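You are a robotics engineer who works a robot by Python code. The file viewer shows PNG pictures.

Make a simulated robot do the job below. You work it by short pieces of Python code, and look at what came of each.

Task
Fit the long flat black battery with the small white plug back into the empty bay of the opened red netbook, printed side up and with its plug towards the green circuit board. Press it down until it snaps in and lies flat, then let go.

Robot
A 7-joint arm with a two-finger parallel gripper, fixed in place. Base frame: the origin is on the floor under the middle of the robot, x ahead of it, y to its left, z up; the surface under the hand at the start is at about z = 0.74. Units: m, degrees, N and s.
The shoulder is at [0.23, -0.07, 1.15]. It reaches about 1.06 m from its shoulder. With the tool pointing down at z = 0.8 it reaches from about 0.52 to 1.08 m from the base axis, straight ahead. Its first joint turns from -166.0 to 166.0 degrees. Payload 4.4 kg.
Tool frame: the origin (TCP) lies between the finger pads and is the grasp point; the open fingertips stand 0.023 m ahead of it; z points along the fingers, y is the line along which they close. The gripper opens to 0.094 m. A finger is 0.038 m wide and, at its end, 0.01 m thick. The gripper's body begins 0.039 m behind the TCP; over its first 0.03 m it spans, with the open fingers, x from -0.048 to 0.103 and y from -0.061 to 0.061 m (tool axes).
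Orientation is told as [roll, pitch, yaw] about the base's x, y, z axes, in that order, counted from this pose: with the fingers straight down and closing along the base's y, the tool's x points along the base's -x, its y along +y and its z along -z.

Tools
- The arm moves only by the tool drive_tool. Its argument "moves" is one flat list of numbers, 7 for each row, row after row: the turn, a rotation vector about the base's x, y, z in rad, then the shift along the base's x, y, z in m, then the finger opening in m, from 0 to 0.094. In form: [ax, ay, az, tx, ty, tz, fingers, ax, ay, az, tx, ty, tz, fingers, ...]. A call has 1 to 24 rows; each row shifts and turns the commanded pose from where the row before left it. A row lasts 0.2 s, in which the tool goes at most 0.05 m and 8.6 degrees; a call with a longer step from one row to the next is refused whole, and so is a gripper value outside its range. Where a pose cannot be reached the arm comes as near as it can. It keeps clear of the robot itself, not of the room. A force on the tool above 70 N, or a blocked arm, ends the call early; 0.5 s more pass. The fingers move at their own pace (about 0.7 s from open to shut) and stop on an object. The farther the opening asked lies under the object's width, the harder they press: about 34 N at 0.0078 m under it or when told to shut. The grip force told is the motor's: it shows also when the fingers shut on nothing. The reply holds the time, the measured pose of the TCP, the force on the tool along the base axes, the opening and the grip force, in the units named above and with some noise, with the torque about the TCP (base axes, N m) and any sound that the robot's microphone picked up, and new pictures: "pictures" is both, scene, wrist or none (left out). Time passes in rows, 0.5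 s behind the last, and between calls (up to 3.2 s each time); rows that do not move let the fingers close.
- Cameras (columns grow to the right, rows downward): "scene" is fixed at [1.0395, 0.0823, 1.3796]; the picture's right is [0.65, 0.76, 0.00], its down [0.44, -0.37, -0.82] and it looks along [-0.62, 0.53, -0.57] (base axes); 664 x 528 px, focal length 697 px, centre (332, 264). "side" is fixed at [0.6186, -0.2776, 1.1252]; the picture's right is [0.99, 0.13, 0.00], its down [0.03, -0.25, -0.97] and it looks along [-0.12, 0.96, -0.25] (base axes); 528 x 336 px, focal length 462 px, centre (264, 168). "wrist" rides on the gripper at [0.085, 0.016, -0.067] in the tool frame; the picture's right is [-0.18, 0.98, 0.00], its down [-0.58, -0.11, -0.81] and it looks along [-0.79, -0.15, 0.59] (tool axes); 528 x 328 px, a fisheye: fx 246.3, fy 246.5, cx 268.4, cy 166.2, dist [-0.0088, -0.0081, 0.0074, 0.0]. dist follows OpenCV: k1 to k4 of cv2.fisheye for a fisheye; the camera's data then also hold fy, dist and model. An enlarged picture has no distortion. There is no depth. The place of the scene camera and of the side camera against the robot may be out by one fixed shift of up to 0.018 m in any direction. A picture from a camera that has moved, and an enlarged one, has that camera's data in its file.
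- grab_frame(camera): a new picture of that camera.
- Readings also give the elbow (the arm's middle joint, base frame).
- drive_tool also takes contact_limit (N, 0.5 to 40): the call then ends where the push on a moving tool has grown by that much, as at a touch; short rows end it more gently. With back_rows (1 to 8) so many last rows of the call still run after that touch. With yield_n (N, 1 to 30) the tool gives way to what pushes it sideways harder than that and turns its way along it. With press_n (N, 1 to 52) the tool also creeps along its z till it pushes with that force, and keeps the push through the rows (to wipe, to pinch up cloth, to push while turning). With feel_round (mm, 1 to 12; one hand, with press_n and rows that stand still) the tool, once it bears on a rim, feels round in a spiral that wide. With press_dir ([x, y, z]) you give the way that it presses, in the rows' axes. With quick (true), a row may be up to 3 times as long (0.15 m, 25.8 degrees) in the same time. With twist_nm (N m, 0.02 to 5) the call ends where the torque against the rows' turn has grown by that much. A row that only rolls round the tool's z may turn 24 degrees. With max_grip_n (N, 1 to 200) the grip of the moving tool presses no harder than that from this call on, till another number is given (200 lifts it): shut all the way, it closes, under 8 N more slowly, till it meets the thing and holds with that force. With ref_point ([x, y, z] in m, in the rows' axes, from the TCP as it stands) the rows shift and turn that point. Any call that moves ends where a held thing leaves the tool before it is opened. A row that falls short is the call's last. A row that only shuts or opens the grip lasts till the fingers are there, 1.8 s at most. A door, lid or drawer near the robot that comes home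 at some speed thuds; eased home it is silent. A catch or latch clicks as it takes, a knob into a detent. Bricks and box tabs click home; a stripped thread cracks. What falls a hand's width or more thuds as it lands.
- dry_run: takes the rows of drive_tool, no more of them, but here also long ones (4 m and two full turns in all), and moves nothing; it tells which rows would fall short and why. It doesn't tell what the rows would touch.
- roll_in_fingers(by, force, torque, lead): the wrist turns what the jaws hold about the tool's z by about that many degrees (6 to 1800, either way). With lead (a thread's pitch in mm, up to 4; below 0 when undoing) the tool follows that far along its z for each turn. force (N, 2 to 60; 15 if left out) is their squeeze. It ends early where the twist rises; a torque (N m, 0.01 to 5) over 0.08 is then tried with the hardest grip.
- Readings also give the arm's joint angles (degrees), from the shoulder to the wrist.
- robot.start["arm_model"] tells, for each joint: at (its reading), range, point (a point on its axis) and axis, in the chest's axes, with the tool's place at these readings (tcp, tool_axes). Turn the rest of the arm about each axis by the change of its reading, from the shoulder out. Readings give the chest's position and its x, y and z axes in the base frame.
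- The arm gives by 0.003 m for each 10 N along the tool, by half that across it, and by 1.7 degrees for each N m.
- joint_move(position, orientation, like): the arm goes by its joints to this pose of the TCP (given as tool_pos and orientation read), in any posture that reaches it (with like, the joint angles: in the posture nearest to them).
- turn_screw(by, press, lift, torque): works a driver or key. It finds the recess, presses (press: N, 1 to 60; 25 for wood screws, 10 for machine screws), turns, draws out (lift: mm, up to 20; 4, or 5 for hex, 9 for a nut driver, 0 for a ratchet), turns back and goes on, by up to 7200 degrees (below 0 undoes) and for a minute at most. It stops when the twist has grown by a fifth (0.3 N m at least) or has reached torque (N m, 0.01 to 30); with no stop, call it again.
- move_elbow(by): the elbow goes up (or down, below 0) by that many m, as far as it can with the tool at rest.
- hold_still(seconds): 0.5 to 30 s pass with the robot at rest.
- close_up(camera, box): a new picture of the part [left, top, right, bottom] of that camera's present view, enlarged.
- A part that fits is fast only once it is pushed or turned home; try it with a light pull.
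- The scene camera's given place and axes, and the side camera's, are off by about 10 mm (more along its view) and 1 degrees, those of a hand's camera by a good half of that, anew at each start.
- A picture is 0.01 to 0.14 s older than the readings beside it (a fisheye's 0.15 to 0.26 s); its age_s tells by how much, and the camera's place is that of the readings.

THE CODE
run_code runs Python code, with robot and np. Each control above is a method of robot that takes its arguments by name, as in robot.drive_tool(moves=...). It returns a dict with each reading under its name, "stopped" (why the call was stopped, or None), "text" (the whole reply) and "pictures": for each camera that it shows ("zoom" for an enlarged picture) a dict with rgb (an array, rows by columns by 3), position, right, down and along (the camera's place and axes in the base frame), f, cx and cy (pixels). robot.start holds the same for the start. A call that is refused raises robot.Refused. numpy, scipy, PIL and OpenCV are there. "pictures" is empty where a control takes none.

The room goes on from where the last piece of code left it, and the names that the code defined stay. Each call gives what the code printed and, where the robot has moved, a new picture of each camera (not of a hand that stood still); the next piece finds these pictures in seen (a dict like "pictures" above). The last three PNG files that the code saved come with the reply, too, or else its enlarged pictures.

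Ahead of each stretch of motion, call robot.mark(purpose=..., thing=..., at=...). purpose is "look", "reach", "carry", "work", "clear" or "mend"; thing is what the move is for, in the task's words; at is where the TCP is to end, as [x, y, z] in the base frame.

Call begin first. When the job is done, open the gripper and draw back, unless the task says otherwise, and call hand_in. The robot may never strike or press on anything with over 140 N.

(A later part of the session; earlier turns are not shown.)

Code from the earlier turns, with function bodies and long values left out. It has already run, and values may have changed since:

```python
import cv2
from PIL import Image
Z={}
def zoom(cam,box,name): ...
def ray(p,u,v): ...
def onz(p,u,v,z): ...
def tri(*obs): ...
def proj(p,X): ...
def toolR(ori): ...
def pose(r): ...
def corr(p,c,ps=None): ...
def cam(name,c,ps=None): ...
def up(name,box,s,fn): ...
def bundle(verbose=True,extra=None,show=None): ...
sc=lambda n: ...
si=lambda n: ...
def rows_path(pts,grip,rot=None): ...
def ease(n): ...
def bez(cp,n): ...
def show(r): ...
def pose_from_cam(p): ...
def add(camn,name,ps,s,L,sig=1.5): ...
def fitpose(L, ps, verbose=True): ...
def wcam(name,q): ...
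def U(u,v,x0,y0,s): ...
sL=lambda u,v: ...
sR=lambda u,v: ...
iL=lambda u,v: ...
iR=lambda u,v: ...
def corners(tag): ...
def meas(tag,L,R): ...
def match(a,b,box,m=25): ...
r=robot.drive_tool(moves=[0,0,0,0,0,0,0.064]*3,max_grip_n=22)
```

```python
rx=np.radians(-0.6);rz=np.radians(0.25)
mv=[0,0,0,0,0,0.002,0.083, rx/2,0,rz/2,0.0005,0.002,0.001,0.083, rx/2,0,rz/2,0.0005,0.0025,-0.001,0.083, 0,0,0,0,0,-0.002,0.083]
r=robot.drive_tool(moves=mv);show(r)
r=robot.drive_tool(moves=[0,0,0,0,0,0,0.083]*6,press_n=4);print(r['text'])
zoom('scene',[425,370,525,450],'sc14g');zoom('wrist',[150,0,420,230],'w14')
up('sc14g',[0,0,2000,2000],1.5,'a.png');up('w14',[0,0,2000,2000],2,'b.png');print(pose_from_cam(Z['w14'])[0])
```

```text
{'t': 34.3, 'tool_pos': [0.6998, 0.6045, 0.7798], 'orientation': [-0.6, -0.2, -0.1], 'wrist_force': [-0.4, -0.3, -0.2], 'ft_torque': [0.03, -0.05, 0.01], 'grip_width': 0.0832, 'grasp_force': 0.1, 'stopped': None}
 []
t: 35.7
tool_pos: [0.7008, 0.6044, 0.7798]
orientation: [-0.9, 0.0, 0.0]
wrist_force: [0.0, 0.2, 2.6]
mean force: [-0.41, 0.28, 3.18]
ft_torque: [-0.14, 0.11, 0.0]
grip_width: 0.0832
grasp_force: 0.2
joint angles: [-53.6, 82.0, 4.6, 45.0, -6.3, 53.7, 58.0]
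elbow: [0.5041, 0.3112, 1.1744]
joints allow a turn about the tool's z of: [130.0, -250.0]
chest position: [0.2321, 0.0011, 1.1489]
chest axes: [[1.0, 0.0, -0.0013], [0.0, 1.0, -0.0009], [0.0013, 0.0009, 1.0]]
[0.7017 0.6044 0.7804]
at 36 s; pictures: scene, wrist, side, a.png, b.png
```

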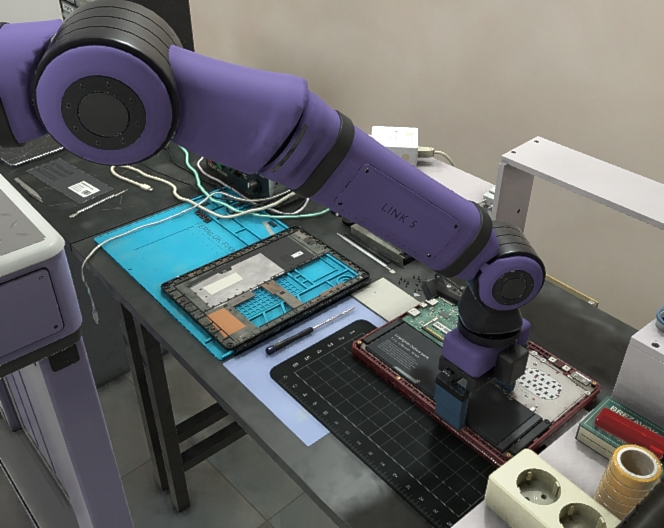

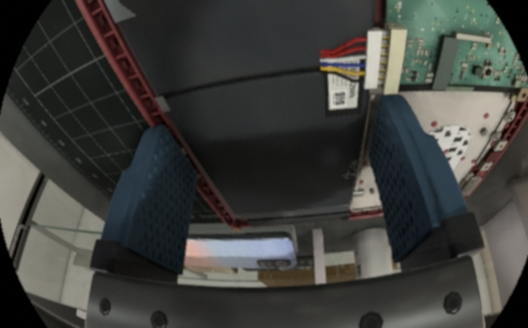

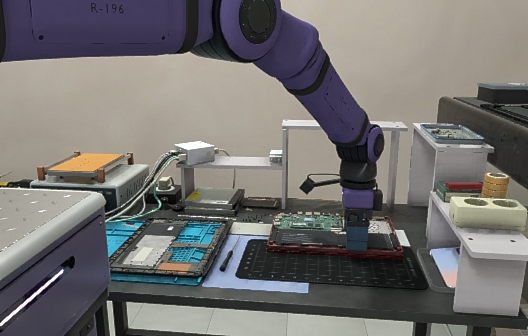

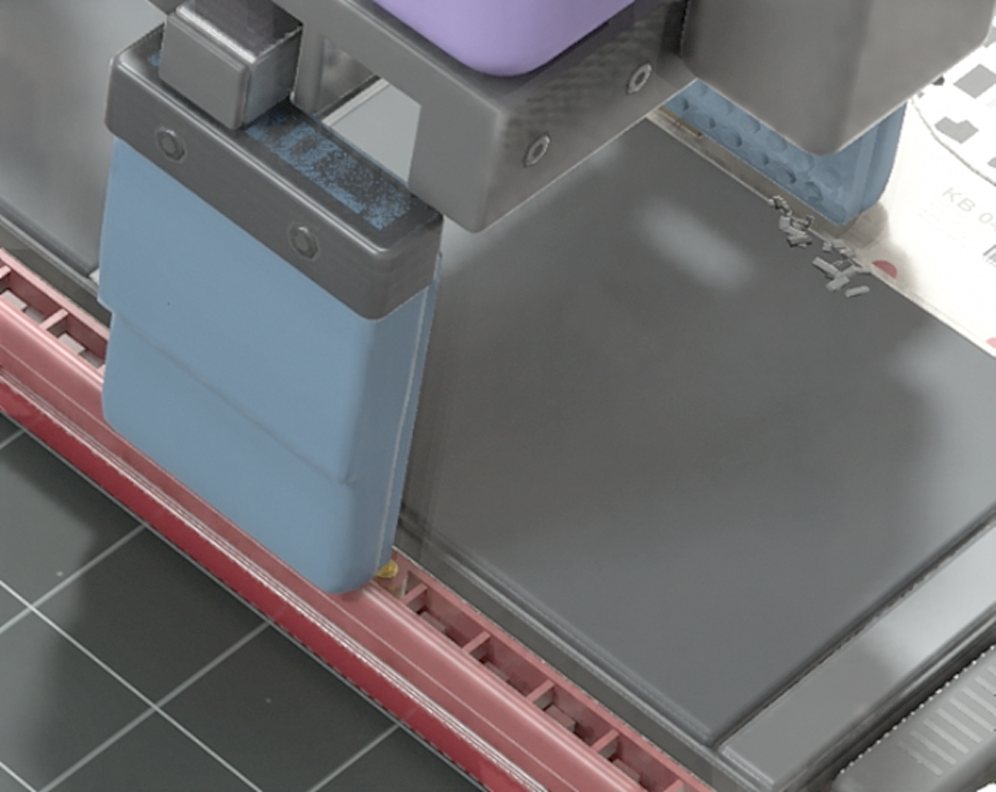

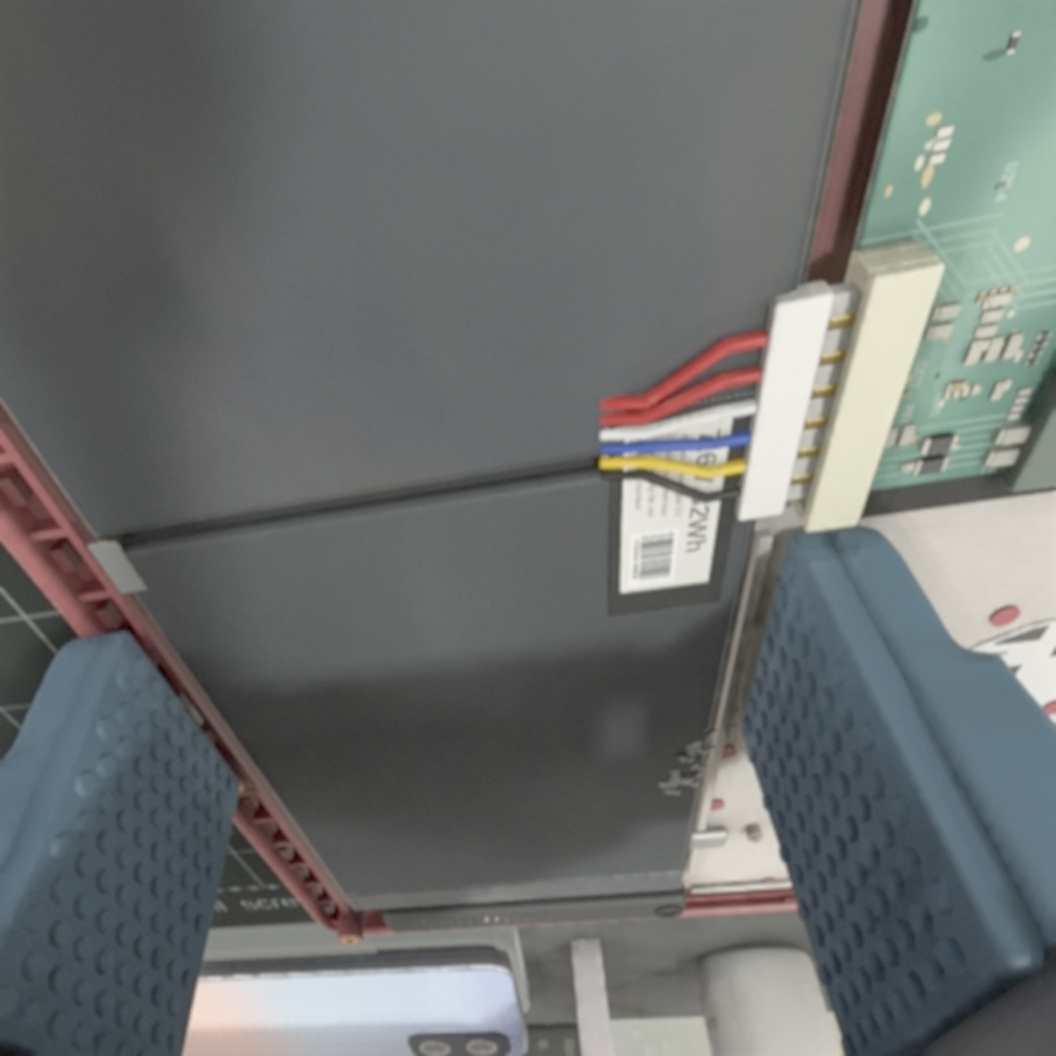

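```python
r=robot.drive_tool(moves=[0,0,0,0,0,0,0.066]*3,max_grip_n=19);print(r['text'])
zoom('wrist',[150,0,420,230],'w15');up('w15',[0,0,2000,2000],2,'b.png');corners('15')
```

```text
t: 36.9
tool_pos: [0.7011, 0.6043, 0.7797]
orientation: [-0.9, 0.0, 0.3]
wrist_force: [-1.0, -1.1, 7.1]
mean force: [-0.25, -1.53, 5.04]
ft_torque: [-0.08, -0.05, 0.07]
grip_width: 0.0754
grasp_force: 16.3
joint angles: [-53.6, 82.2, 4.6, 44.6, -6.3, 54.1, 57.7]
elbow: [0.5037, 0.3093, 1.1751]
joints allow a turn about the tool's z of: [130.0, -250.0]
chest position: [0.232, 0.001, 1.1489]
chest axes: [[1.0, 0.0, -0.0012], [0.0, 1.0, -0.0008], [0.0012, 0.0008, 1.0]]
at 37 s; pictures: scene, wrist, side, b.png, c.png
```

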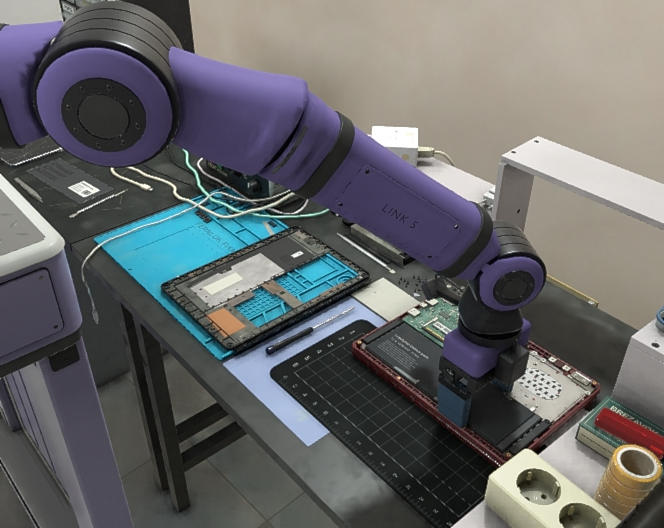

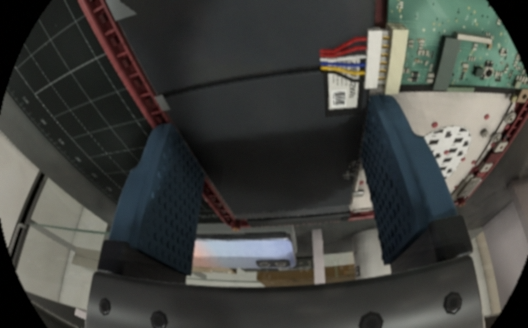

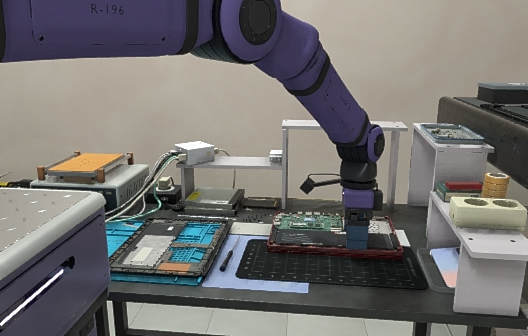

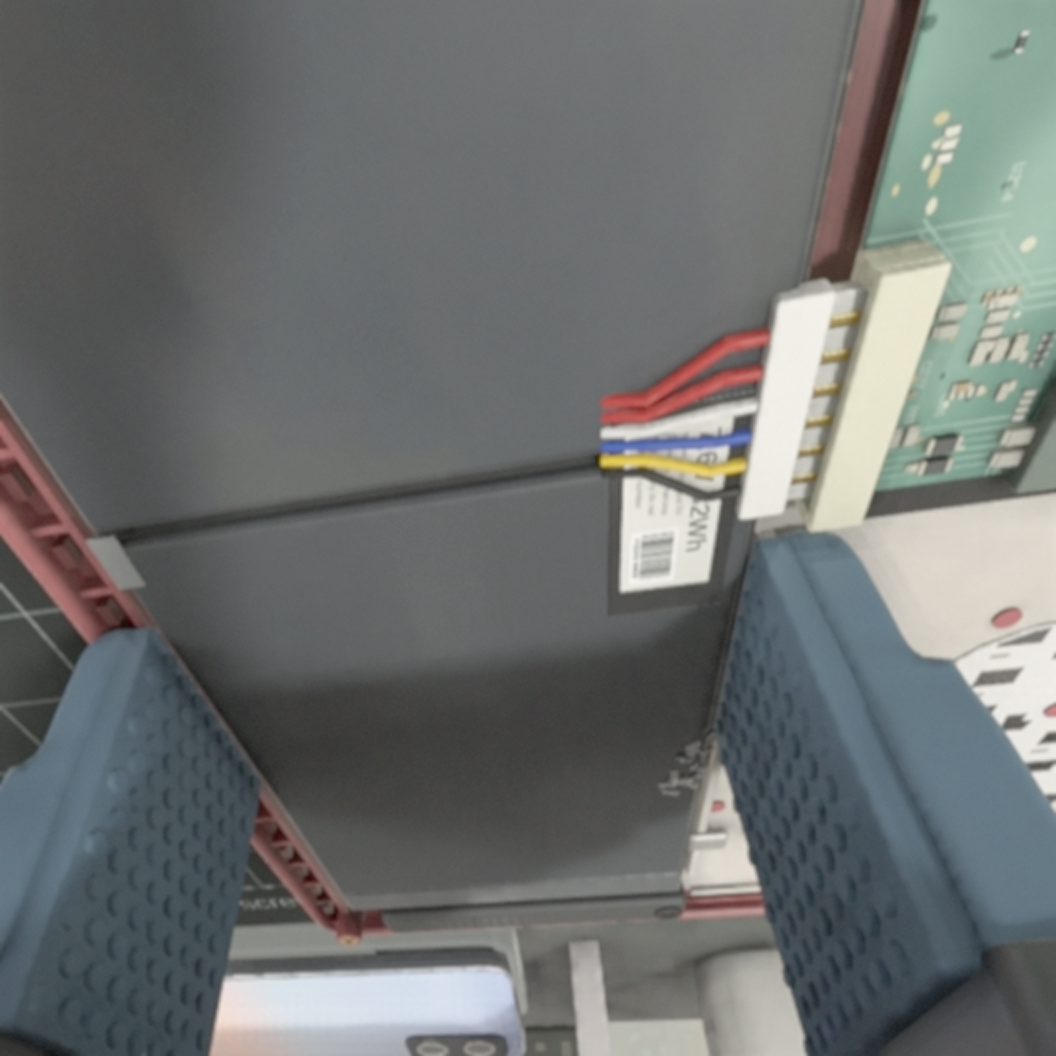

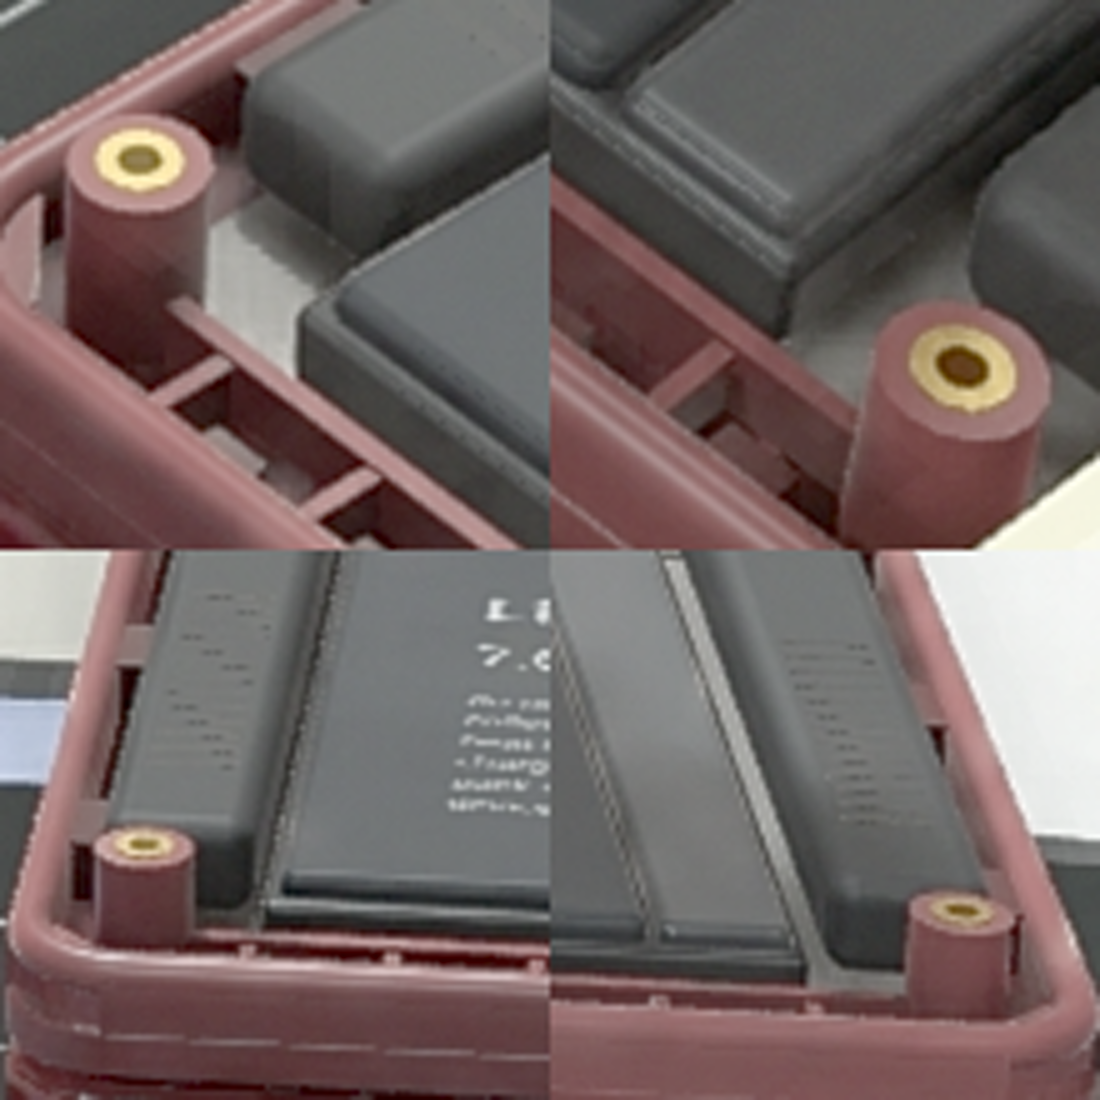

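```python
d=np.array([[0,0,0],[0,-0.0005,0.001],[0,-0.001,0.0022],[0,-0.001,0.0045],[0,-0.001,0.009],[0,-0.001,0.015],[0,-0.001,0.020],[0,-0.001,0.023]])
r=robot.drive_tool(moves=rows_path(d,0.064)+[0,0,0,0,0,0,0.064]*2,max_grip_n=21,contact_limit=15);print(r['text'])
zoom('scene',[340,300,450,388],'sc_L16');zoom('scene',[460,390,570,478],'sc_R16')
zoom('side',[260,205,348,261],'si_L16');zoom('side',[325,205,413,261],'si_R16')
def tiles(tag,dy1,dy2):
    a=Z['sc_L'+tag]['rgb'][220-dy1:330-dy1,90:200];b=Z['sc_R'+tag]['rgb'][315-dy1:425-dy1,210:320]
    c=Z['si_L'+tag]['rgb'][160-dy2:270-dy2,40:150];d=Z['si_R'+tag]['rgb'][185-dy2:295-dy2,360:470]
    m=np.vstack([np.hstack([a,b]),np.hstack([c,d])]).astype(float);m=(255*(m/255)**0.6).astype(np.uint8)
    Image.fromarray(cv2.resize(m,None,fx=5,fy=5,interpolation=cv2.INTER_CUBIC)).save('c.png')
tiles('16',55,35)
```

```text
t: 39.0
tool_pos: [0.6995, 0.6028, 0.8007]
orientation: [-0.6, -0.3, 0.3]
wrist_force: [-0.9, -0.2, -2.0]
mean force: [-0.13, -0.23, -1.36]
ft_torque: [-0.04, -0.07, 0.02]
grip_width: 0.0751
grasp_force: 20.2
joint angles: [-53.5, 79.2, 4.5, 48.2, -6.3, 53.0, 57.9]
elbow: [0.5067, 0.3059, 1.195]
joints allow a turn about the tool's z of: [130.0, -250.0]
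chest position: [0.2322, 0.0012, 1.1489]
chest axes: [[1.0, 0.0, -0.0014], [0.0, 1.0, -0.001], [0.0014, 0.001, 1.0]]
at 39 s; pictures: scene, wrist, side, c.png
```

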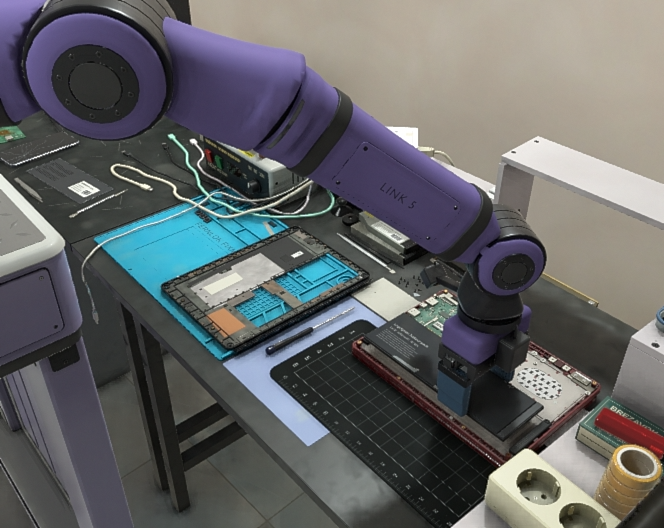

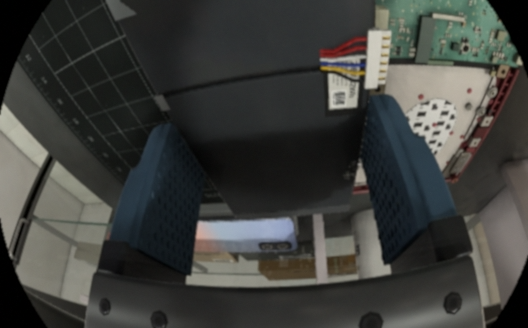

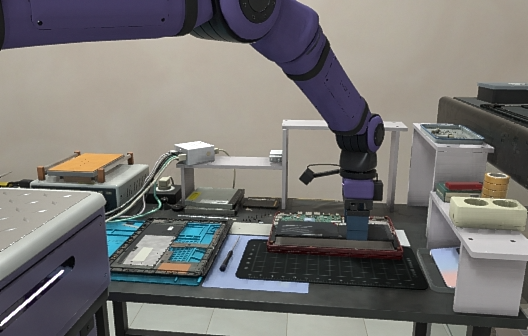

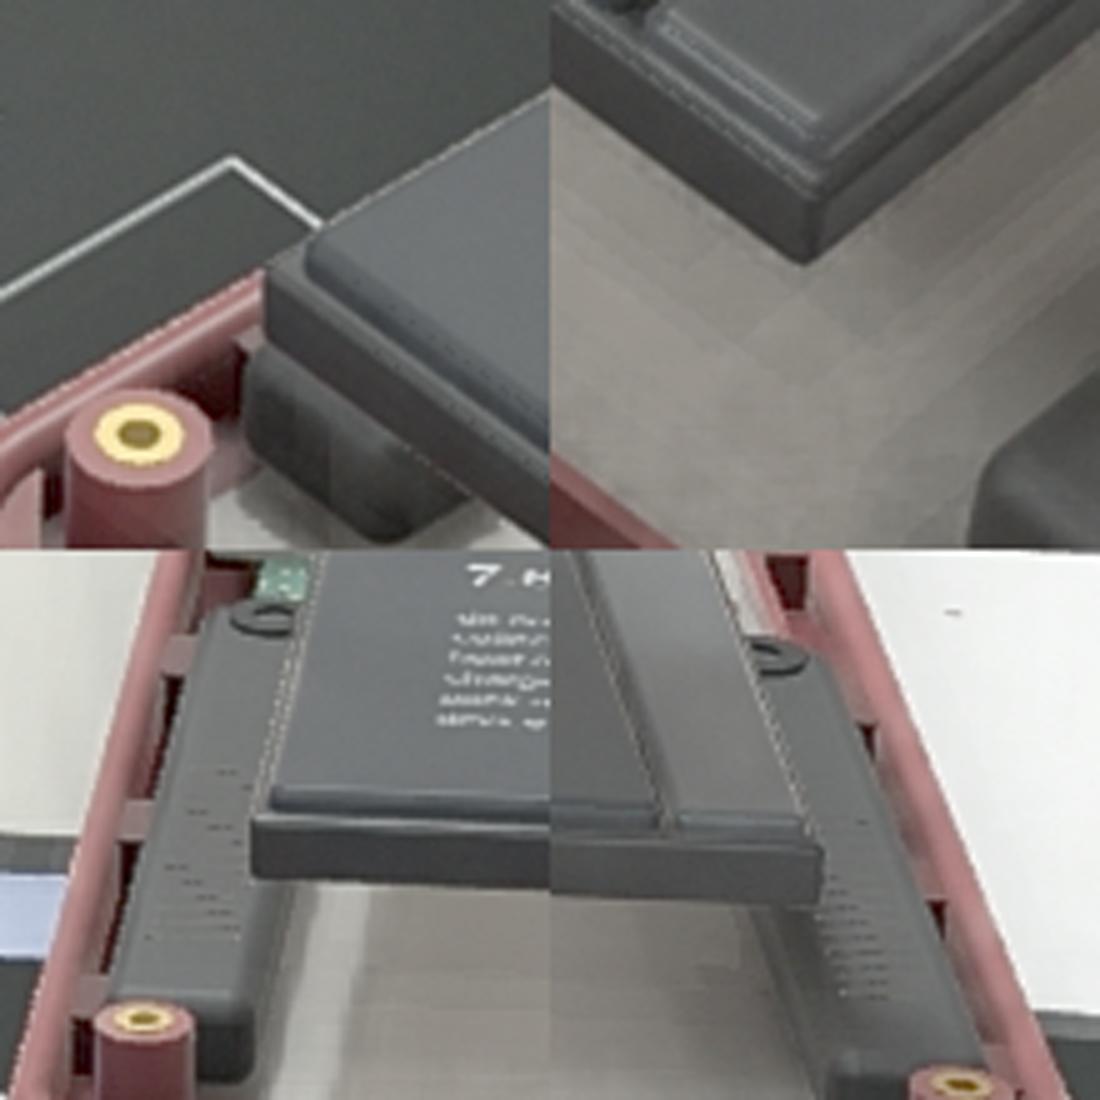

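```python
def meas2(tag,dy1,dy2,L,R):
    a=tri((sc('sc_L'+tag),*U(L[0],L[1],90,220-dy1,5)),(si('si_L'+tag),*U(L[2],L[3]-550,40,160-dy2,5)))
    b=tri((sc('sc_R'+tag),*U(R[0]-550,R[1],210,315-dy1,5)),(si('si_R'+tag),*U(R[2]-550,R[3]-550,360,185-dy2,5)))
    print(a,b)
meas2('16',55,35,(266,335,252,876),(805,266,822,904))
meas('15',(141,158,144,843),(963,367,962,910))
```

```text
(array([0.5434, 0.5649, 0.7738]), [0.0001, 0.0001]) (array([0.7707, 0.5654, 0.7756]), [0.0, 0.0])
(array([0.5364, 0.5642, 0.7637]), [0.0001, 0.0001]) (array([0.7803, 0.5652, 0.7638]), [0.0001, 0.0001])
at 39 s; pictures: none, as the robot has not moved
```

```python
robot.mark(purpose='carry',thing='the long flat black battery',at=[0.701,0.604,0.780])
mv=rows_path(bez([[0,0,0],[0.0007,0.0011,-0.004],[0.0007,0.0011,-0.0125]],4),0.064,rot=np.radians([0,0.3,0.1]))+[0,0,0,0,0,-0.001,0.064]*4+[0,0,0,0,0,-0.0007,0.064]*9
r=robot.drive_tool(moves=mv,contact_limit=8);print(r['text'])
corners('17');zoom('wrist',[150,0,420,230],'w17');up('w17',[0,0,2000,2000],2,'b.png')
```

```text
t: 42.8
tool_pos: [0.702, 0.606, 0.7816]
orientation: [-0.1, 0.5, 0.4]
wrist_force: [0.5, -0.4, -0.3]
ft_torque: [0.09, -0.05, 0.02]
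grip_width: 0.0751
grasp_force: 19.7
joint angles: [-53.2, 81.9, 5.1, 44.9, -5.8, 53.8, 57.0]
elbow: [0.5074, 0.3064, 1.174]
joints allow a turn about the tool's z of: [130.0, -250.0]
chest position: [0.2322, 0.0012, 1.1489]
chest axes: [[1.0, 0.0, -0.0014], [0.0, 1.0, -0.001], [0.0014, 0.001, 1.0]]
stopped in row 17: the force on the tool changed by as much as was asked; the commanded pose now lies on the row's line, as far along as the tool got
at 43 s; pictures: scene, wrist, side, c.png, b.png
```

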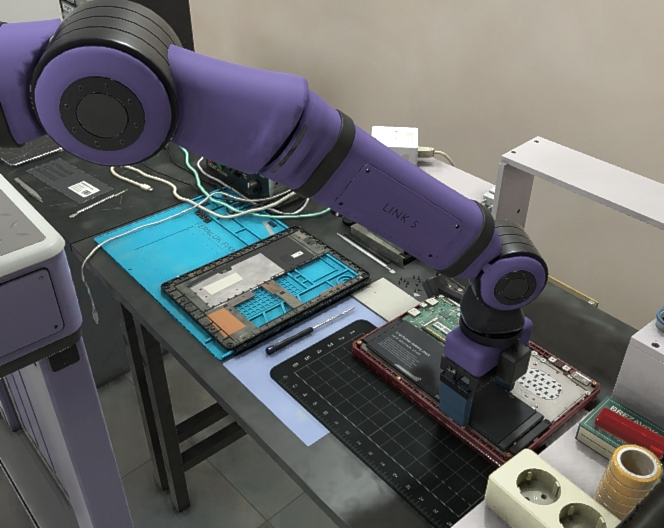

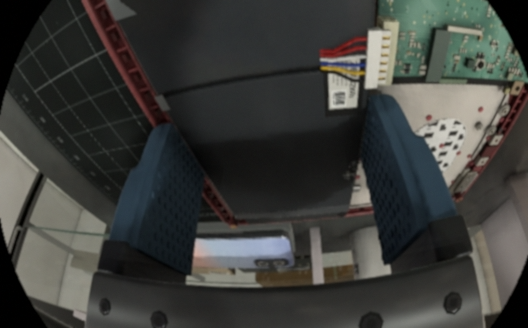

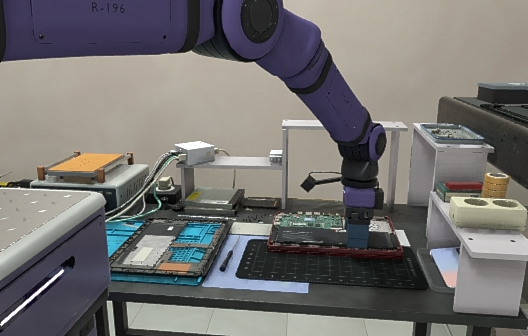

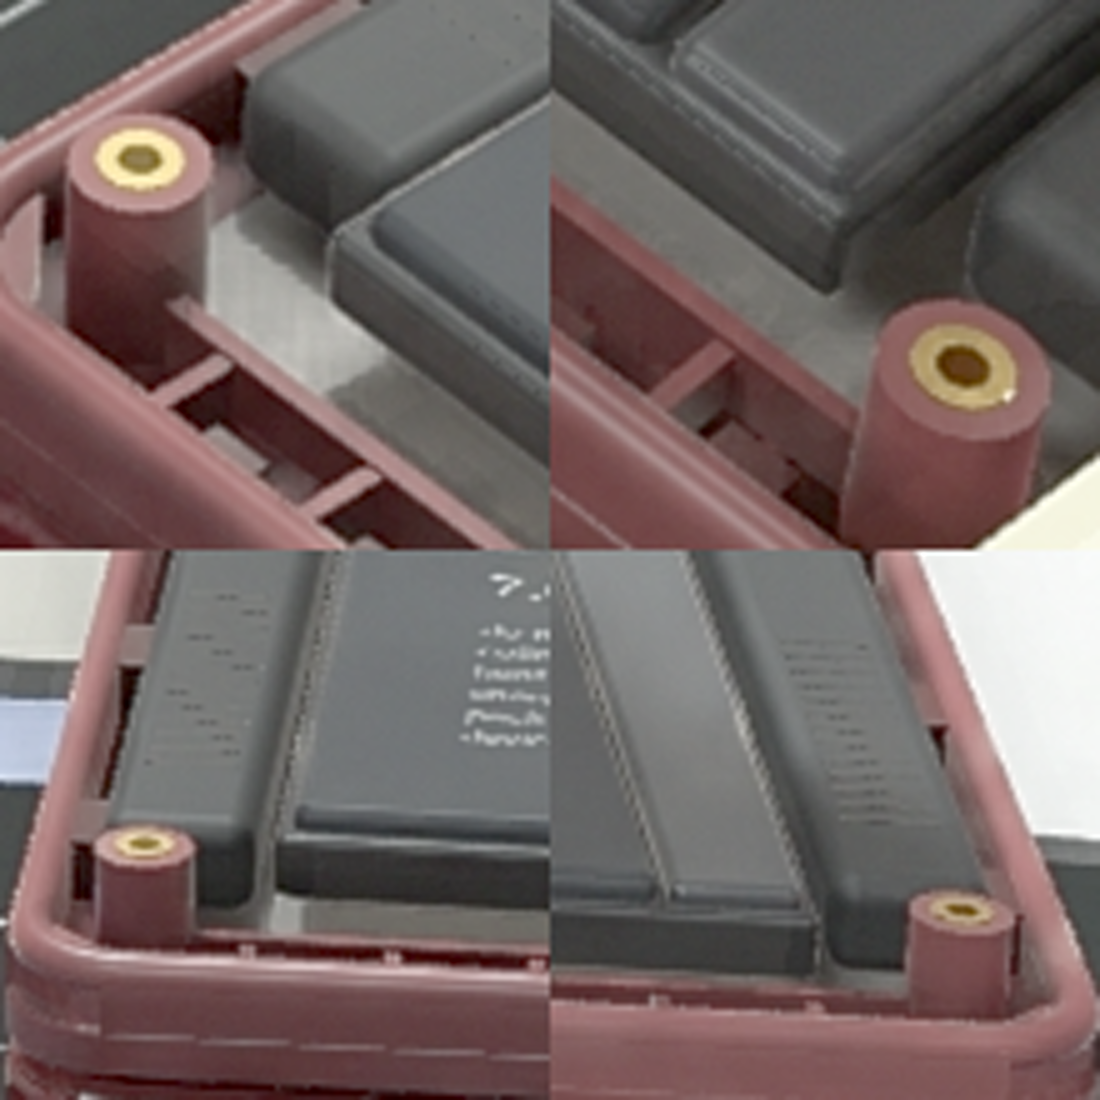

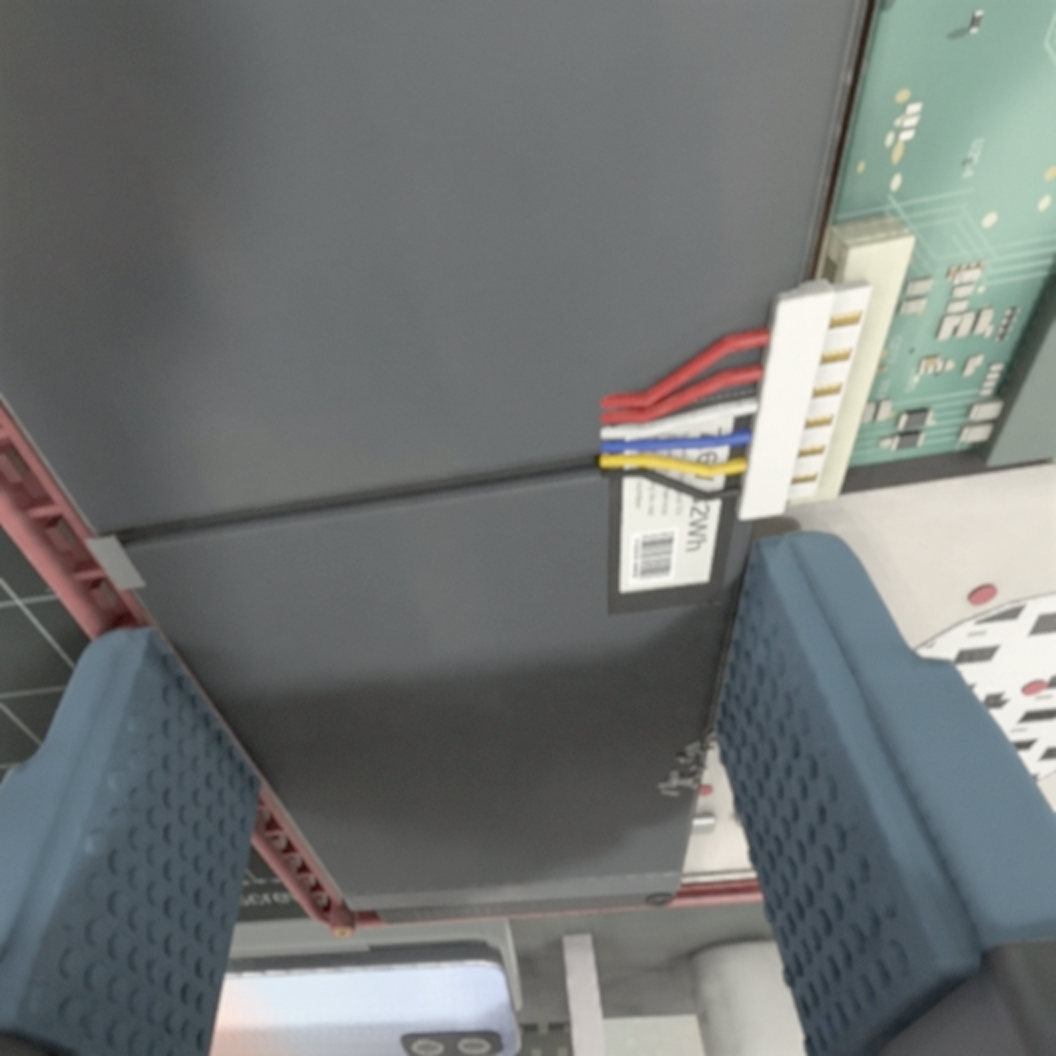

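```python
meas('17',(331,294,277,892),(832,296,815,975))
meas('17',(141,158,144,843),(963,367,962,910))
```

```text
(array([0.5448, 0.568 , 0.7591]), [0.0, 0.0]) (array([0.7722, 0.5693, 0.7569]), [0.0, 0.0])
(array([0.5364, 0.5642, 0.7637]), [0.0001, 0.0001]) (array([0.7803, 0.5652, 0.7638]), [0.0001, 0.0001])
at 43 s; pictures: none, as the robot has not moved
```

```python
robot.mark(purpose='mend',thing='the long flat black battery',at=[0.701,0.6038,0.780])
ry=np.radians(-0.3)
mv=[0,ry/2,0,0,-0.0008,0.0006,0.064, 0,ry/2,0,-0.0001,-0.001,0,0.064, 0,0,0,0,-0.0006,-0.0006,0.064, 0,0,0,0,0,-0.0004,0.064]
r=robot.drive_tool(moves=mv,contact_limit=6);print(r['text'])
corners('18')
```

```text
t: 43.7
tool_pos: [0.7004, 0.6032, 0.7817]
orientation: [-0.6, 0.2, 0.5]
wrist_force: [0.4, -0.3, -1.9]
ft_torque: [0.02, -0.06, 0.0]
grip_width: 0.0751
grasp_force: 20.5
joint angles: [-53.4, 81.4, 4.7, 46.0, -6.1, 53.2, 57.3]
elbow: [0.5054, 0.3042, 1.1763]
joints allow a turn about the tool's z of: [130.0, -250.0]
chest position: [0.2322, 0.0012, 1.1489]
chest axes: [[1.0, 0.0, -0.0014], [0.0, 1.0, -0.001], [0.0014, 0.001, 1.0]]
at 44 s; pictures: scene, wrist, side, c.png
```

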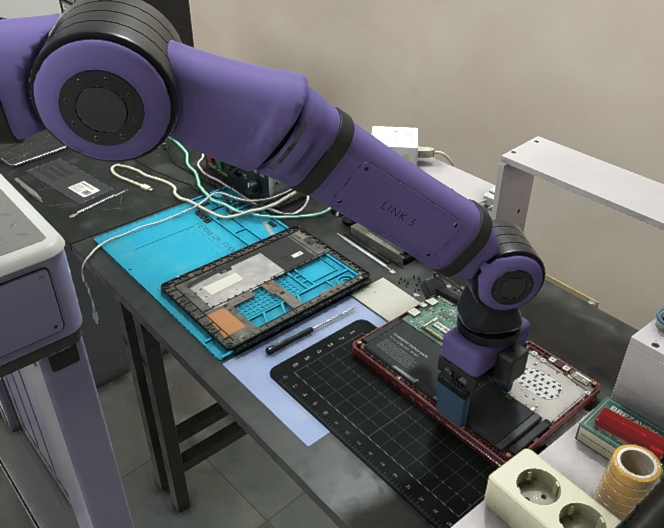

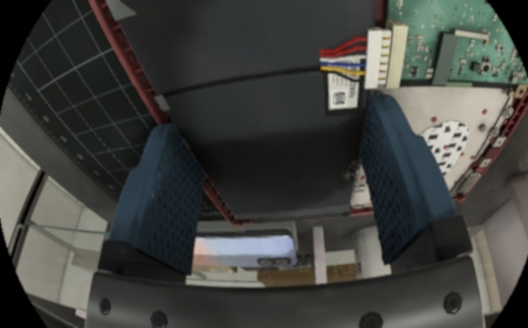

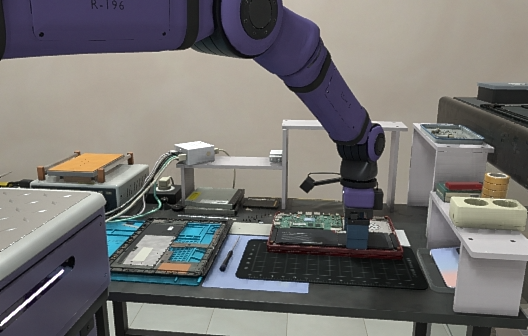

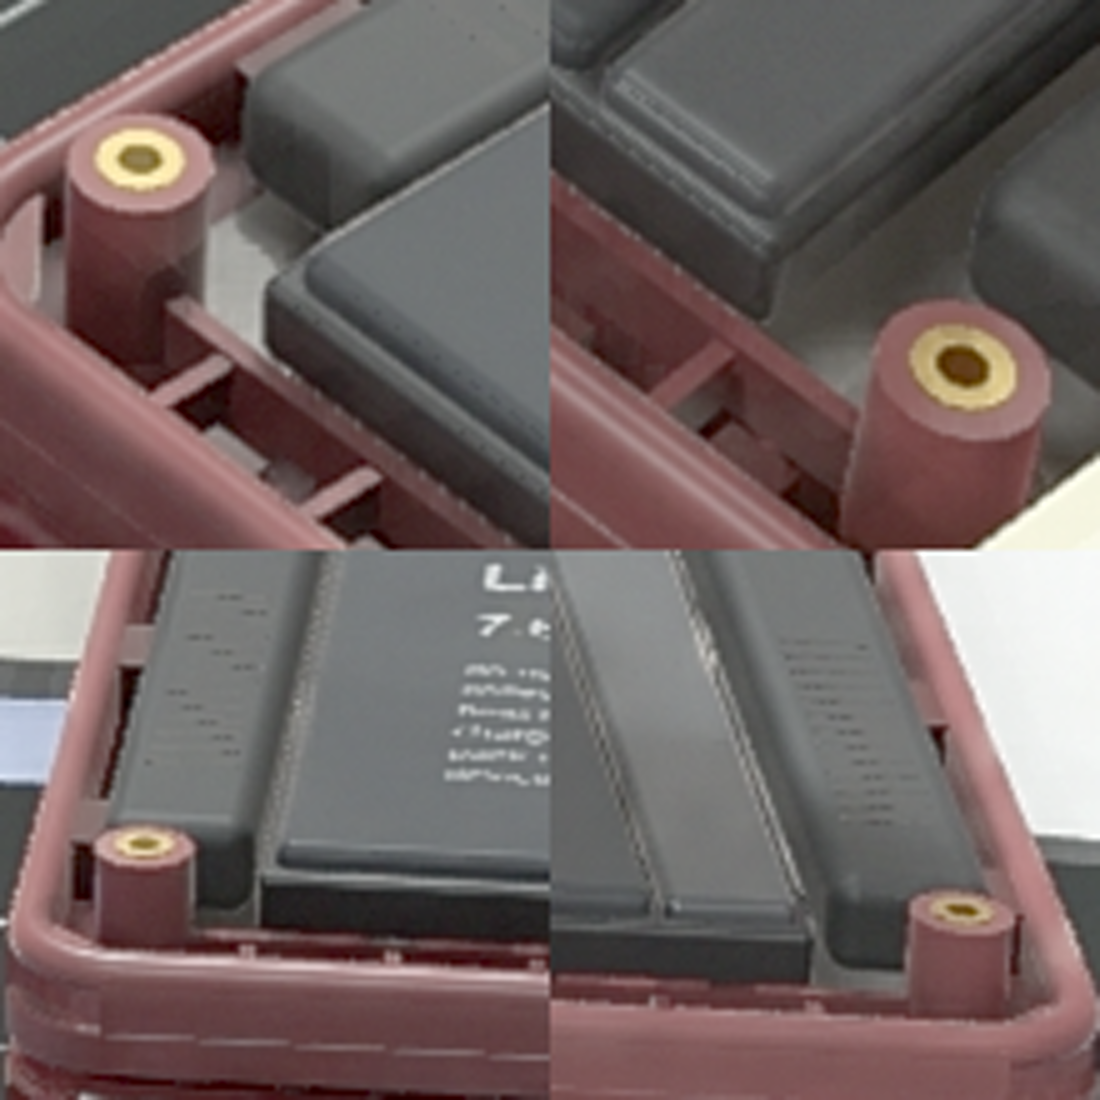

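```python
meas('18',(267,347,263,926),(765,323,809,984))
meas('18',(270,283,263,874),(774,252,810,930))
```

```text
(array([0.5443, 0.5646, 0.758 ]), [0.0002, 0.0002]) (array([0.7715, 0.5661, 0.7576]), [0.0002, 0.0002])
(array([0.5443, 0.5647, 0.7616]), [0.0002, 0.0002]) (array([0.7713, 0.5661, 0.7613]), [0.0002, 0.0002])
at 44 s; pictures: none, as the robot has not moved
```

```python
robot.mark(purpose='work',thing='the long flat black battery',at=[0.7005,0.604,0.7795])
mv=[0,0,np.radians(-0.05),0,0.0003,-0.0003,0.064]*2+[0,0,0,0,0,-0.0006,0.064]*7+[0,0,0,0,0,0,0.064]*2
r=robot.drive_tool(moves=mv,contact_limit=10);print(r['text'])
corners('19');zoom('wrist',[150,0,420,230],'w19');up('w19',[0,0,2000,2000],2,'b.png')
```

```text
t: 46.1
tool_pos: [0.7009, 0.6042, 0.7796]
orientation: [-1.0, 0.1, 0.4]
wrist_force: [0.6, -1.0, 3.5]
mean force: [0.73, -0.91, 3.72]
ft_torque: [-0.25, -0.1, 0.05]
grip_width: 0.0751
grasp_force: 20.6
joint angles: [-53.5, 82.0, 4.5, 45.0, -6.2, 53.9, 57.5]
elbow: [0.5042, 0.306, 1.1735]
joints allow a turn about the tool's z of: [130.0, -250.0]
chest position: [0.2321, 0.001, 1.1489]
chest axes: [[1.0, 0.0, -0.0013], [0.0, 1.0, -0.0009], [0.0013, 0.0009, 1.0]]
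heard: snap
at 46 s; pictures: scene, wrist, side, c.png, b.png
```

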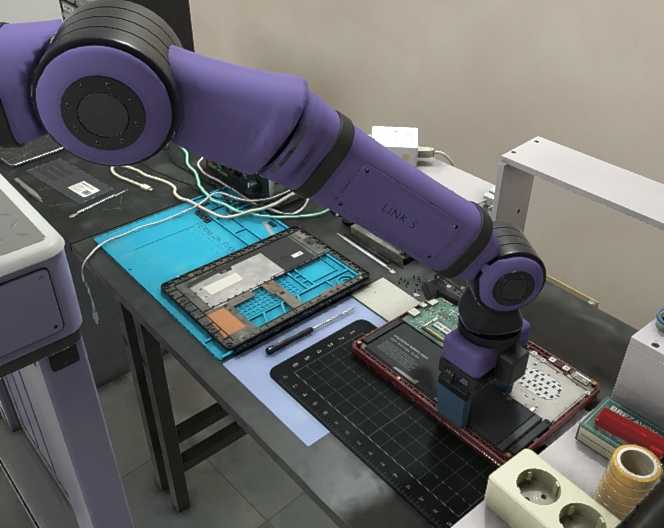

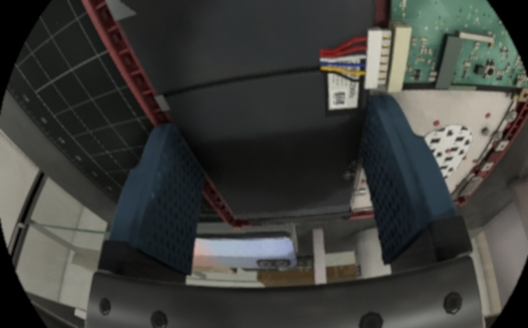

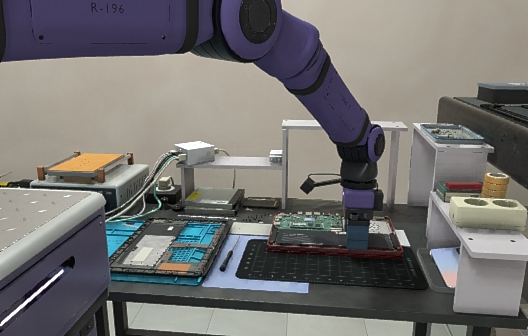

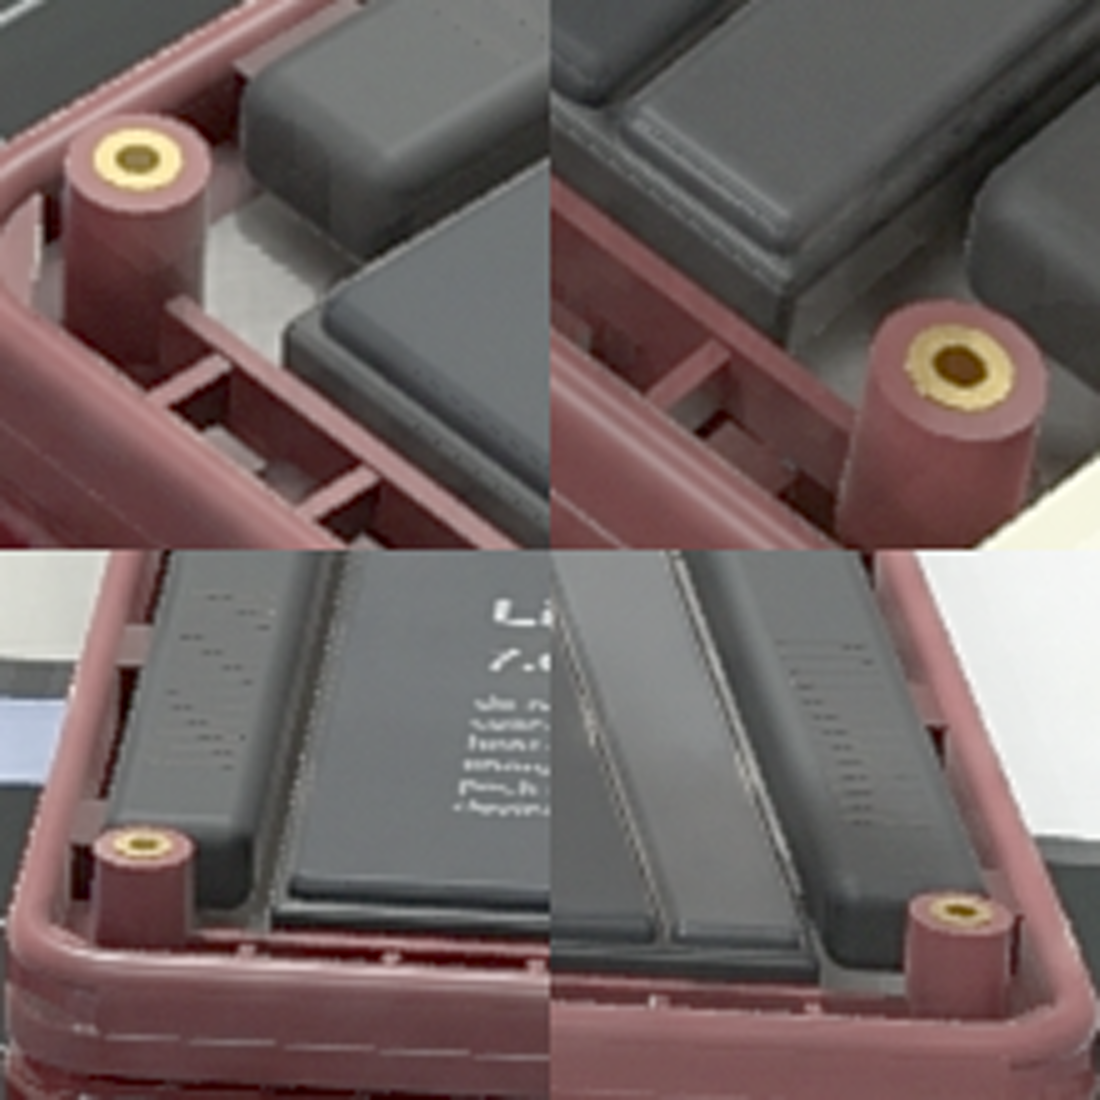

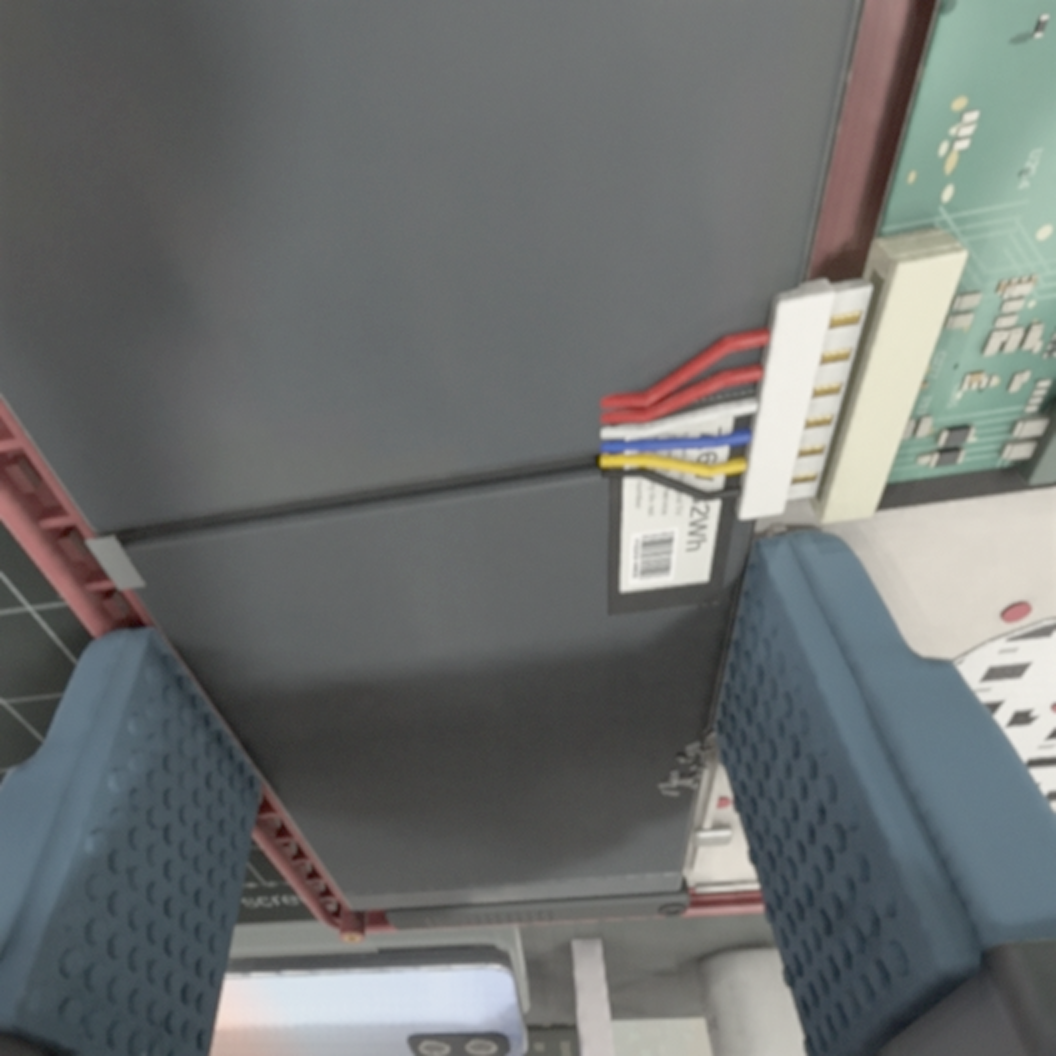

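```python
robot.mark(purpose='clear',thing='the long flat black battery',at=[0.69,0.58,0.88])
r=robot.drive_tool(moves=[0,0,0,0,0,0,0.083]);print(r['text'])
corners('20');zoom('wrist',[150,0,420,230],'w20');up('w20',[0,0,2000,2000],2,'b.png')
for t in('10','11','12','15','19','20'):
    print(t,'text sc',match('sc_L7','sc_L'+t,[290,200,400,290])[0]-match('sc_L7','sc_L'+t,[400,50,480,110])[0],'text si',match('si_L7','si_L'+t,[130,165,230,215])[0]-match('si_L7','si_L'+t,[80,65,135,125])[0])
```

```text
t: 47.1
tool_pos: [0.7011, 0.6042, 0.7792]
orientation: [-1.1, 0.1, 0.4]
wrist_force: [0.4, 0.5, 0.3]
mean force: [-0.34, -0.52, -0.02]
ft_torque: [-0.05, -0.01, 0.01]
grip_width: 0.0835
grasp_force: 0.1
joint angles: [-53.5, 82.1, 4.5, 44.8, -6.2, 54.1, 57.4]
elbow: [0.5042, 0.308, 1.1781]
joints allow a turn about the tool's z of: [130.0, -250.0]
chest position: [0.2322, 0.0012, 1.1489]
chest axes: [[1.0, 0.0, -0.0014], [0.0, 1.0, -0.001], [0.0014, 0.001, 1.0]]
10 text sc [-2.5101  2.8169] text si [-0.645   2.0307]
11 text sc [-1.9639  2.7714] text si [-0.4829  2.1077]
12 text sc [-0.0513  0.9053] text si [-0.7555  0.885 ]
15 text sc [ 2.3794 -0.4549] text si [-0.4074  0.0044]
19 text sc [-0.0819  2.0233] text si [1.2634 0.3641]
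20 text sc [-0.064   2.0217] text si [1.2718 0.3463]
at 47 s; pictures: scene, wrist, side, c.png, b.png
```

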